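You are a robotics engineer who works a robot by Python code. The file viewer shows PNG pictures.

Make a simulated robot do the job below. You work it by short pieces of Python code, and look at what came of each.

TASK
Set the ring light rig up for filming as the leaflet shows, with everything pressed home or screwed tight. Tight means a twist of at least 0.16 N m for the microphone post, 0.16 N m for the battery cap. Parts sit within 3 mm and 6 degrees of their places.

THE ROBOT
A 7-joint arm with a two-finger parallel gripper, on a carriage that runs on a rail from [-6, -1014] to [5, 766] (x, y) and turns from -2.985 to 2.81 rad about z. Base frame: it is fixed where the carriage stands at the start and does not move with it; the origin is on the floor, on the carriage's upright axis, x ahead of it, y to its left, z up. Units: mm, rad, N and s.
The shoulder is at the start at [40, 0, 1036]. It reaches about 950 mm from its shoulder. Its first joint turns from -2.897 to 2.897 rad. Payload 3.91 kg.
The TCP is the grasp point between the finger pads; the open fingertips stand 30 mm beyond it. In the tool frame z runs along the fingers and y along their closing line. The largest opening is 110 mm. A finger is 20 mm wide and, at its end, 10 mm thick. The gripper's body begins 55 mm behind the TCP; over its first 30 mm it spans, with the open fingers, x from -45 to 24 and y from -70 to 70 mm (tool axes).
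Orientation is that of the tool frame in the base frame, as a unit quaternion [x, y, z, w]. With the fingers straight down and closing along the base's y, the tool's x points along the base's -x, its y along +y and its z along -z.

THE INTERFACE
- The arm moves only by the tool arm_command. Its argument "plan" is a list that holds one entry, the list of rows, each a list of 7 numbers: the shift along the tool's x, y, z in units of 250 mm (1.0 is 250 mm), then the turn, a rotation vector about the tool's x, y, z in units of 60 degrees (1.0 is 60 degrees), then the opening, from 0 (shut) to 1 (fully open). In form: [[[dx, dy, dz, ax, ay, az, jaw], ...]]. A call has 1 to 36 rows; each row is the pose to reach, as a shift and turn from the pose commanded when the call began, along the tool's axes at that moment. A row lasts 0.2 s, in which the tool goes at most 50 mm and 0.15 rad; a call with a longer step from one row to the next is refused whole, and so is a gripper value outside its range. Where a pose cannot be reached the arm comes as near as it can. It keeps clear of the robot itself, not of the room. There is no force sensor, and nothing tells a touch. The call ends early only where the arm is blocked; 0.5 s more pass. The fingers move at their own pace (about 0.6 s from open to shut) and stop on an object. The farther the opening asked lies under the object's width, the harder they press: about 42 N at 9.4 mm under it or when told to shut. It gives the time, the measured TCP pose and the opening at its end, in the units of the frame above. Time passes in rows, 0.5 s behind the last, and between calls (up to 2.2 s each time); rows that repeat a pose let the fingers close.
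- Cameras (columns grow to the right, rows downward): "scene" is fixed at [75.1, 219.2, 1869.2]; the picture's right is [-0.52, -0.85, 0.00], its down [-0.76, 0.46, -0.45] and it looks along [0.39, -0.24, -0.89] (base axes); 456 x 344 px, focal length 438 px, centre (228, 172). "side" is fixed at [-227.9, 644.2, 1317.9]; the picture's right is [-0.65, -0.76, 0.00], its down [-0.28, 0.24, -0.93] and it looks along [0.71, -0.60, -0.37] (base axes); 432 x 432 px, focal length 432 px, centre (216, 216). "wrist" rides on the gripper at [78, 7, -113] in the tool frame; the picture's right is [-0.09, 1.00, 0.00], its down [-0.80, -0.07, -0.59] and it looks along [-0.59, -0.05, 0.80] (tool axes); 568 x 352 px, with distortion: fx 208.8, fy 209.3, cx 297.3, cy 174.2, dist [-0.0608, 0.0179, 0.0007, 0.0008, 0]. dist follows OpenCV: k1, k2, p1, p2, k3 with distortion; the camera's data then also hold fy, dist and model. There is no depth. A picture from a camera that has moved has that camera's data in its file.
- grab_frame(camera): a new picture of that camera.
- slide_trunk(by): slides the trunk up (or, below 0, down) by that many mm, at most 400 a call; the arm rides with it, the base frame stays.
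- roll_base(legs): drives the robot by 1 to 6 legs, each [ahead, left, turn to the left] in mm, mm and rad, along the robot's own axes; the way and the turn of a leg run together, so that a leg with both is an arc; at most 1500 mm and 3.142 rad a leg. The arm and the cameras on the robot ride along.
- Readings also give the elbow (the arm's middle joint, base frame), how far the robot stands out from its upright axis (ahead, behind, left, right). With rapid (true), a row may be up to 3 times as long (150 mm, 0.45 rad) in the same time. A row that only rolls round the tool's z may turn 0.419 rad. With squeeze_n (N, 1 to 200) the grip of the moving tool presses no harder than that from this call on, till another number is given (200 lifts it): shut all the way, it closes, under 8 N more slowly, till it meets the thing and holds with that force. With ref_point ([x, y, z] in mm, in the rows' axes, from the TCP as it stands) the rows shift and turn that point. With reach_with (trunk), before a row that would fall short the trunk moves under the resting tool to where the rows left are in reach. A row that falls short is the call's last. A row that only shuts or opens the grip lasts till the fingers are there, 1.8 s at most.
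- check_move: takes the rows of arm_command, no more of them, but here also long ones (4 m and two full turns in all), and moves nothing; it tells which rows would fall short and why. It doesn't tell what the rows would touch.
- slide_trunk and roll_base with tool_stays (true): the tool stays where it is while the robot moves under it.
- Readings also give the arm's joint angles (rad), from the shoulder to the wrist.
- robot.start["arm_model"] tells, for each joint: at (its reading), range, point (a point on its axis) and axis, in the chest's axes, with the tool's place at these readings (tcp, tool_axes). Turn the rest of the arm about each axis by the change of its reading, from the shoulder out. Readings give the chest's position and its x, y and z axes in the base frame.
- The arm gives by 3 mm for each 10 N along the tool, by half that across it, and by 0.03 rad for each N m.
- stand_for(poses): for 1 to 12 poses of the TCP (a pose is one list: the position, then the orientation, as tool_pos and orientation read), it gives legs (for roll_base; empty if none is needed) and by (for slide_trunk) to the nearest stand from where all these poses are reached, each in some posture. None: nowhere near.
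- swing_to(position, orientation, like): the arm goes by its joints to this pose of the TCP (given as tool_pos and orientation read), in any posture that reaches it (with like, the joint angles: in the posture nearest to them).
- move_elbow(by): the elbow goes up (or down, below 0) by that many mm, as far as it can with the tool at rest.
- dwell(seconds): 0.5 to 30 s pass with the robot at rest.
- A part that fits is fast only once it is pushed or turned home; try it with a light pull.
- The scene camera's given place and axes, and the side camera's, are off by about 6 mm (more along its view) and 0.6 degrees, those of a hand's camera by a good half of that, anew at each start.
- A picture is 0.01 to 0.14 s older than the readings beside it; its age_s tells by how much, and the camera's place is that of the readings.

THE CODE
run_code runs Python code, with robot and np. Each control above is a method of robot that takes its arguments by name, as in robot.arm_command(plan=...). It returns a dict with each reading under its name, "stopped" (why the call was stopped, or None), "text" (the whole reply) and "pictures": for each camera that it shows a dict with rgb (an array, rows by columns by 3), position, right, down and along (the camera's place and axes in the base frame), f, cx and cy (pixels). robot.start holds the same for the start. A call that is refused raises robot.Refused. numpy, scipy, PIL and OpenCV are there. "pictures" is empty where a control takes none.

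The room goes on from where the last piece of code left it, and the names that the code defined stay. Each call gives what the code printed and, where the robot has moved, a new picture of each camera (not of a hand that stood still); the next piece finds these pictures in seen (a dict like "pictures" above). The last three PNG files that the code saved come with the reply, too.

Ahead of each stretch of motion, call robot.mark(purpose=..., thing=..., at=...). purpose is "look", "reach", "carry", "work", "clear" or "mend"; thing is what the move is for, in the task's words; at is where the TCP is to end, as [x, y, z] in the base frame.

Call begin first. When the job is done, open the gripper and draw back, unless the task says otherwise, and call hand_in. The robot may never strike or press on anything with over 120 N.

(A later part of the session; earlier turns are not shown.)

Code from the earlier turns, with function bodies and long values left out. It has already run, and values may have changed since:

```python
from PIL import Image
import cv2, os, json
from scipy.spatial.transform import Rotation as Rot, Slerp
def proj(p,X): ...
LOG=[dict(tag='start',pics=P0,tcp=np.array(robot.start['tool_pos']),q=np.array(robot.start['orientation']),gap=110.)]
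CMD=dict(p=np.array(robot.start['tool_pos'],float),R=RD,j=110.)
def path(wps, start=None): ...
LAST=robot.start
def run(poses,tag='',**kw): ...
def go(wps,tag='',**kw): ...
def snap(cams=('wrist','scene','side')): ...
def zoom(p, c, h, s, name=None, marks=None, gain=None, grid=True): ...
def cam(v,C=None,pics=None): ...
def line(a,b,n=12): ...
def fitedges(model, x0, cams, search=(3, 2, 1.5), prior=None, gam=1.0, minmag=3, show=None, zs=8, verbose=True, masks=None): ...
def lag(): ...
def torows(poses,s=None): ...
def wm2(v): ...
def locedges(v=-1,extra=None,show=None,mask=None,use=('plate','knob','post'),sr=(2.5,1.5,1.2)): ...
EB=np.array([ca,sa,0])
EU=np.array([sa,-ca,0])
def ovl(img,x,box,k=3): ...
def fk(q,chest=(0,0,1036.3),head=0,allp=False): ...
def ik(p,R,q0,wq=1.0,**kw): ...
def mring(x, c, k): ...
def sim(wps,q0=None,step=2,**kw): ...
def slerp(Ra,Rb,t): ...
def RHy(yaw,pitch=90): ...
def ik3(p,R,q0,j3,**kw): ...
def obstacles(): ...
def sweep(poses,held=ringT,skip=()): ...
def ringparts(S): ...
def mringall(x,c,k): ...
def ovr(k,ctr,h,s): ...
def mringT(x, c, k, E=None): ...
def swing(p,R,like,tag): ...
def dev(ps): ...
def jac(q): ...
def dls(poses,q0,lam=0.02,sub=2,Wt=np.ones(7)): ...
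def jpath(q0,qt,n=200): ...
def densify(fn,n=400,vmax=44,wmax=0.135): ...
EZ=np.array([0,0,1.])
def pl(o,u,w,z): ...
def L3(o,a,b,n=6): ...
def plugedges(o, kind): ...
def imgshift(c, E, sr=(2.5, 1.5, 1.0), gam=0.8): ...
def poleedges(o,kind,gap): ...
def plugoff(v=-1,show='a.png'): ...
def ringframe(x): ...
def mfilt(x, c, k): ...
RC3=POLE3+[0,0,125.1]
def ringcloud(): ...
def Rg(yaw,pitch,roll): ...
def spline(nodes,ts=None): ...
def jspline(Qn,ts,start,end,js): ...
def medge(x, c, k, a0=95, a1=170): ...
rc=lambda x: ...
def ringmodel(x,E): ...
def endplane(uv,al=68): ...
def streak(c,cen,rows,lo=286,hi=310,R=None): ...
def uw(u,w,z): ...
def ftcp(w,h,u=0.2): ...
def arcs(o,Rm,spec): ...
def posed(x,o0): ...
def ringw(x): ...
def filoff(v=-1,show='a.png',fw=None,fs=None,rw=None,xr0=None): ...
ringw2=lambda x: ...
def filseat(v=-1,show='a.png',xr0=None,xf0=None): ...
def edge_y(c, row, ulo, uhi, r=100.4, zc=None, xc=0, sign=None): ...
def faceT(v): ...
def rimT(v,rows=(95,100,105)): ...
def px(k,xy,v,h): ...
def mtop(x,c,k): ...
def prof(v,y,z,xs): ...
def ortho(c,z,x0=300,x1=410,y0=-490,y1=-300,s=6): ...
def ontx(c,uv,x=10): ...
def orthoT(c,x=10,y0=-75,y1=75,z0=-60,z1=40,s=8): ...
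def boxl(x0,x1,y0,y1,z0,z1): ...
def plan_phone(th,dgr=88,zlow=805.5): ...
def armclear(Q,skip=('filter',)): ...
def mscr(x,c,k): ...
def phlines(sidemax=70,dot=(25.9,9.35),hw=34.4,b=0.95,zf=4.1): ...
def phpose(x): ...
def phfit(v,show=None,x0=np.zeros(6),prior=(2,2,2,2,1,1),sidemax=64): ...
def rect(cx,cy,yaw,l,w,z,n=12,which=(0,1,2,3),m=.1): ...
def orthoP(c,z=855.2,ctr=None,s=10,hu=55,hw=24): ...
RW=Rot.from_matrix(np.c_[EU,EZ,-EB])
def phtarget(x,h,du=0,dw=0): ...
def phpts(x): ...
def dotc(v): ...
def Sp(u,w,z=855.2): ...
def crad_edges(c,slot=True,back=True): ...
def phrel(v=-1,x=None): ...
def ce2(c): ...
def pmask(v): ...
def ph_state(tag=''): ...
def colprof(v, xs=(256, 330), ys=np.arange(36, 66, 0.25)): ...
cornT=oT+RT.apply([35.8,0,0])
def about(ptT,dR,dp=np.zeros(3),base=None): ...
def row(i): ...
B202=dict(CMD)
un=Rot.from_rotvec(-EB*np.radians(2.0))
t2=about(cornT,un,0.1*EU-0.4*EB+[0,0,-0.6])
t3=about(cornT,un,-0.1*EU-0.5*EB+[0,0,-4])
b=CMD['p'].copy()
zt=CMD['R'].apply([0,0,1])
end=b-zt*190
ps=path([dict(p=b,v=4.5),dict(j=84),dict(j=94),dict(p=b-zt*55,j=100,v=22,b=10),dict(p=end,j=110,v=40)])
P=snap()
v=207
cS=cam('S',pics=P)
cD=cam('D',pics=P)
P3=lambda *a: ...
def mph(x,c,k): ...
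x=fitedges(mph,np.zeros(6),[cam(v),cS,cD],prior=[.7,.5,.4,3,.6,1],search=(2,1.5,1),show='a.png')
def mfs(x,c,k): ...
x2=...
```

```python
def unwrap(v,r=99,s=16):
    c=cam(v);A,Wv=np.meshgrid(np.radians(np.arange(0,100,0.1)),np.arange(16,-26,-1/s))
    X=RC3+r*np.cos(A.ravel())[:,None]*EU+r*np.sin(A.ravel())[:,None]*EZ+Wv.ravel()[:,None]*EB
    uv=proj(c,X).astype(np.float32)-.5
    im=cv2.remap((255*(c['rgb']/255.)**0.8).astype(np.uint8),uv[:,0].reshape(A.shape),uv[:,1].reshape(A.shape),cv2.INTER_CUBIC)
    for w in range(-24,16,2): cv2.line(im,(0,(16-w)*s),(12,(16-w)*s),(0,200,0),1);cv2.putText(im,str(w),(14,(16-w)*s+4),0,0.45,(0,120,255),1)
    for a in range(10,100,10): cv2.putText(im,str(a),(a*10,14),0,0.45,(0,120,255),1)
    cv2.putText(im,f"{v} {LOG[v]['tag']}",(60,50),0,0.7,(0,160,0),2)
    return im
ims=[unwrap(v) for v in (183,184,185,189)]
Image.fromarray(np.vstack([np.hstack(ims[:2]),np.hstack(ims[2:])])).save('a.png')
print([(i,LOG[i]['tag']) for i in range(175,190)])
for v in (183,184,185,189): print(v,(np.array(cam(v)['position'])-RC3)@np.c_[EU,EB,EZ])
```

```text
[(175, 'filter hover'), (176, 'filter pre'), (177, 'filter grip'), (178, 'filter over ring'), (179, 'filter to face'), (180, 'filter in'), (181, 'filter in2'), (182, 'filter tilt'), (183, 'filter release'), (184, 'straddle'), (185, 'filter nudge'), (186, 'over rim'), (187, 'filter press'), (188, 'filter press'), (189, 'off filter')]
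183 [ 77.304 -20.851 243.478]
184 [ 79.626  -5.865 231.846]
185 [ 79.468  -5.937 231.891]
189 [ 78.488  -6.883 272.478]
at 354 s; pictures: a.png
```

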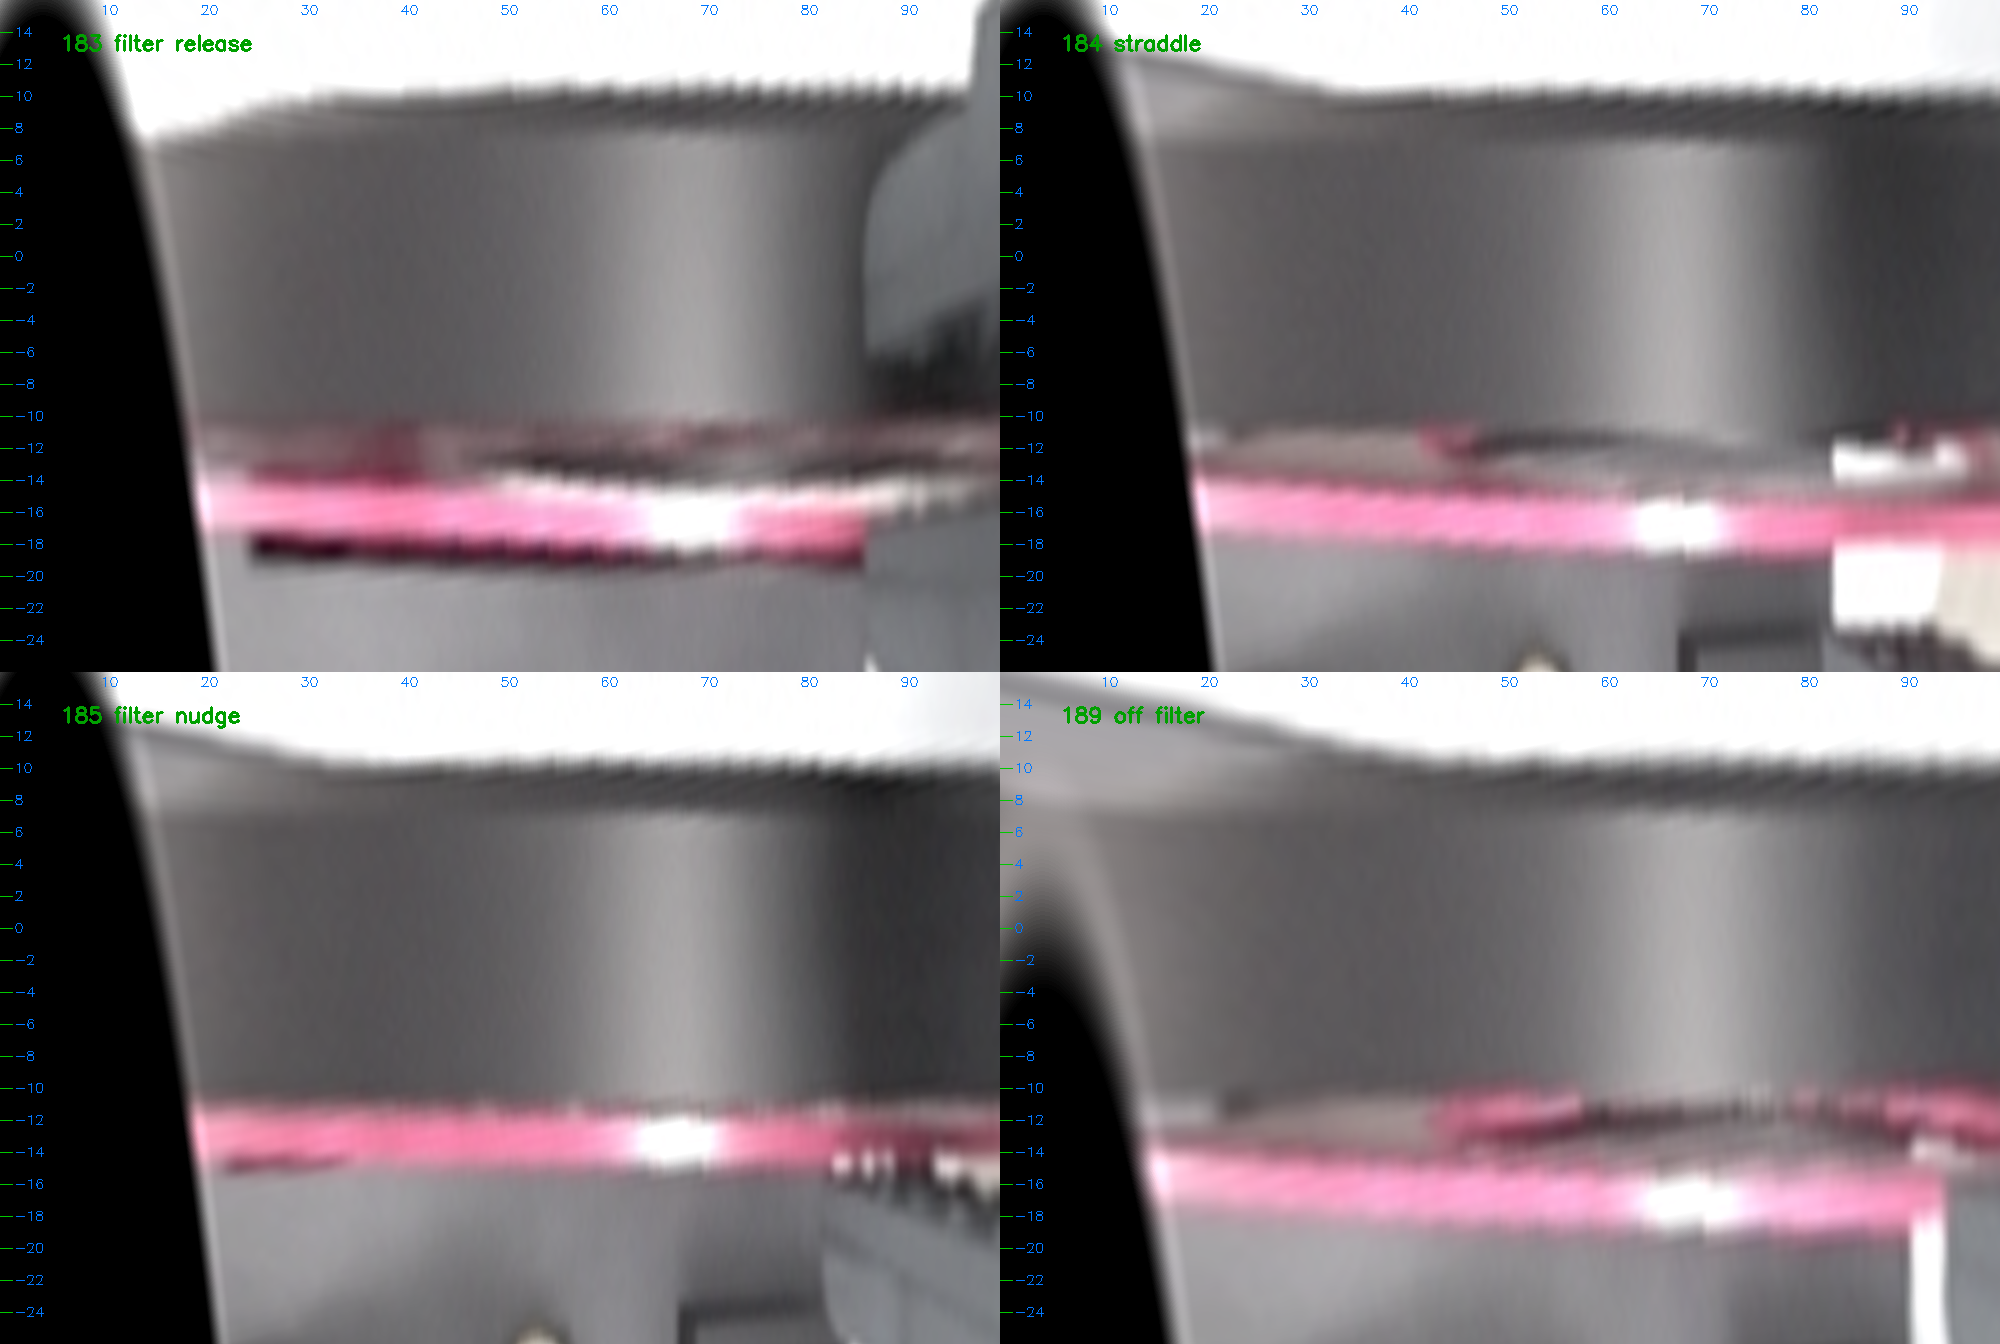

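Request:
hand_in()

```text
Handed in.
```

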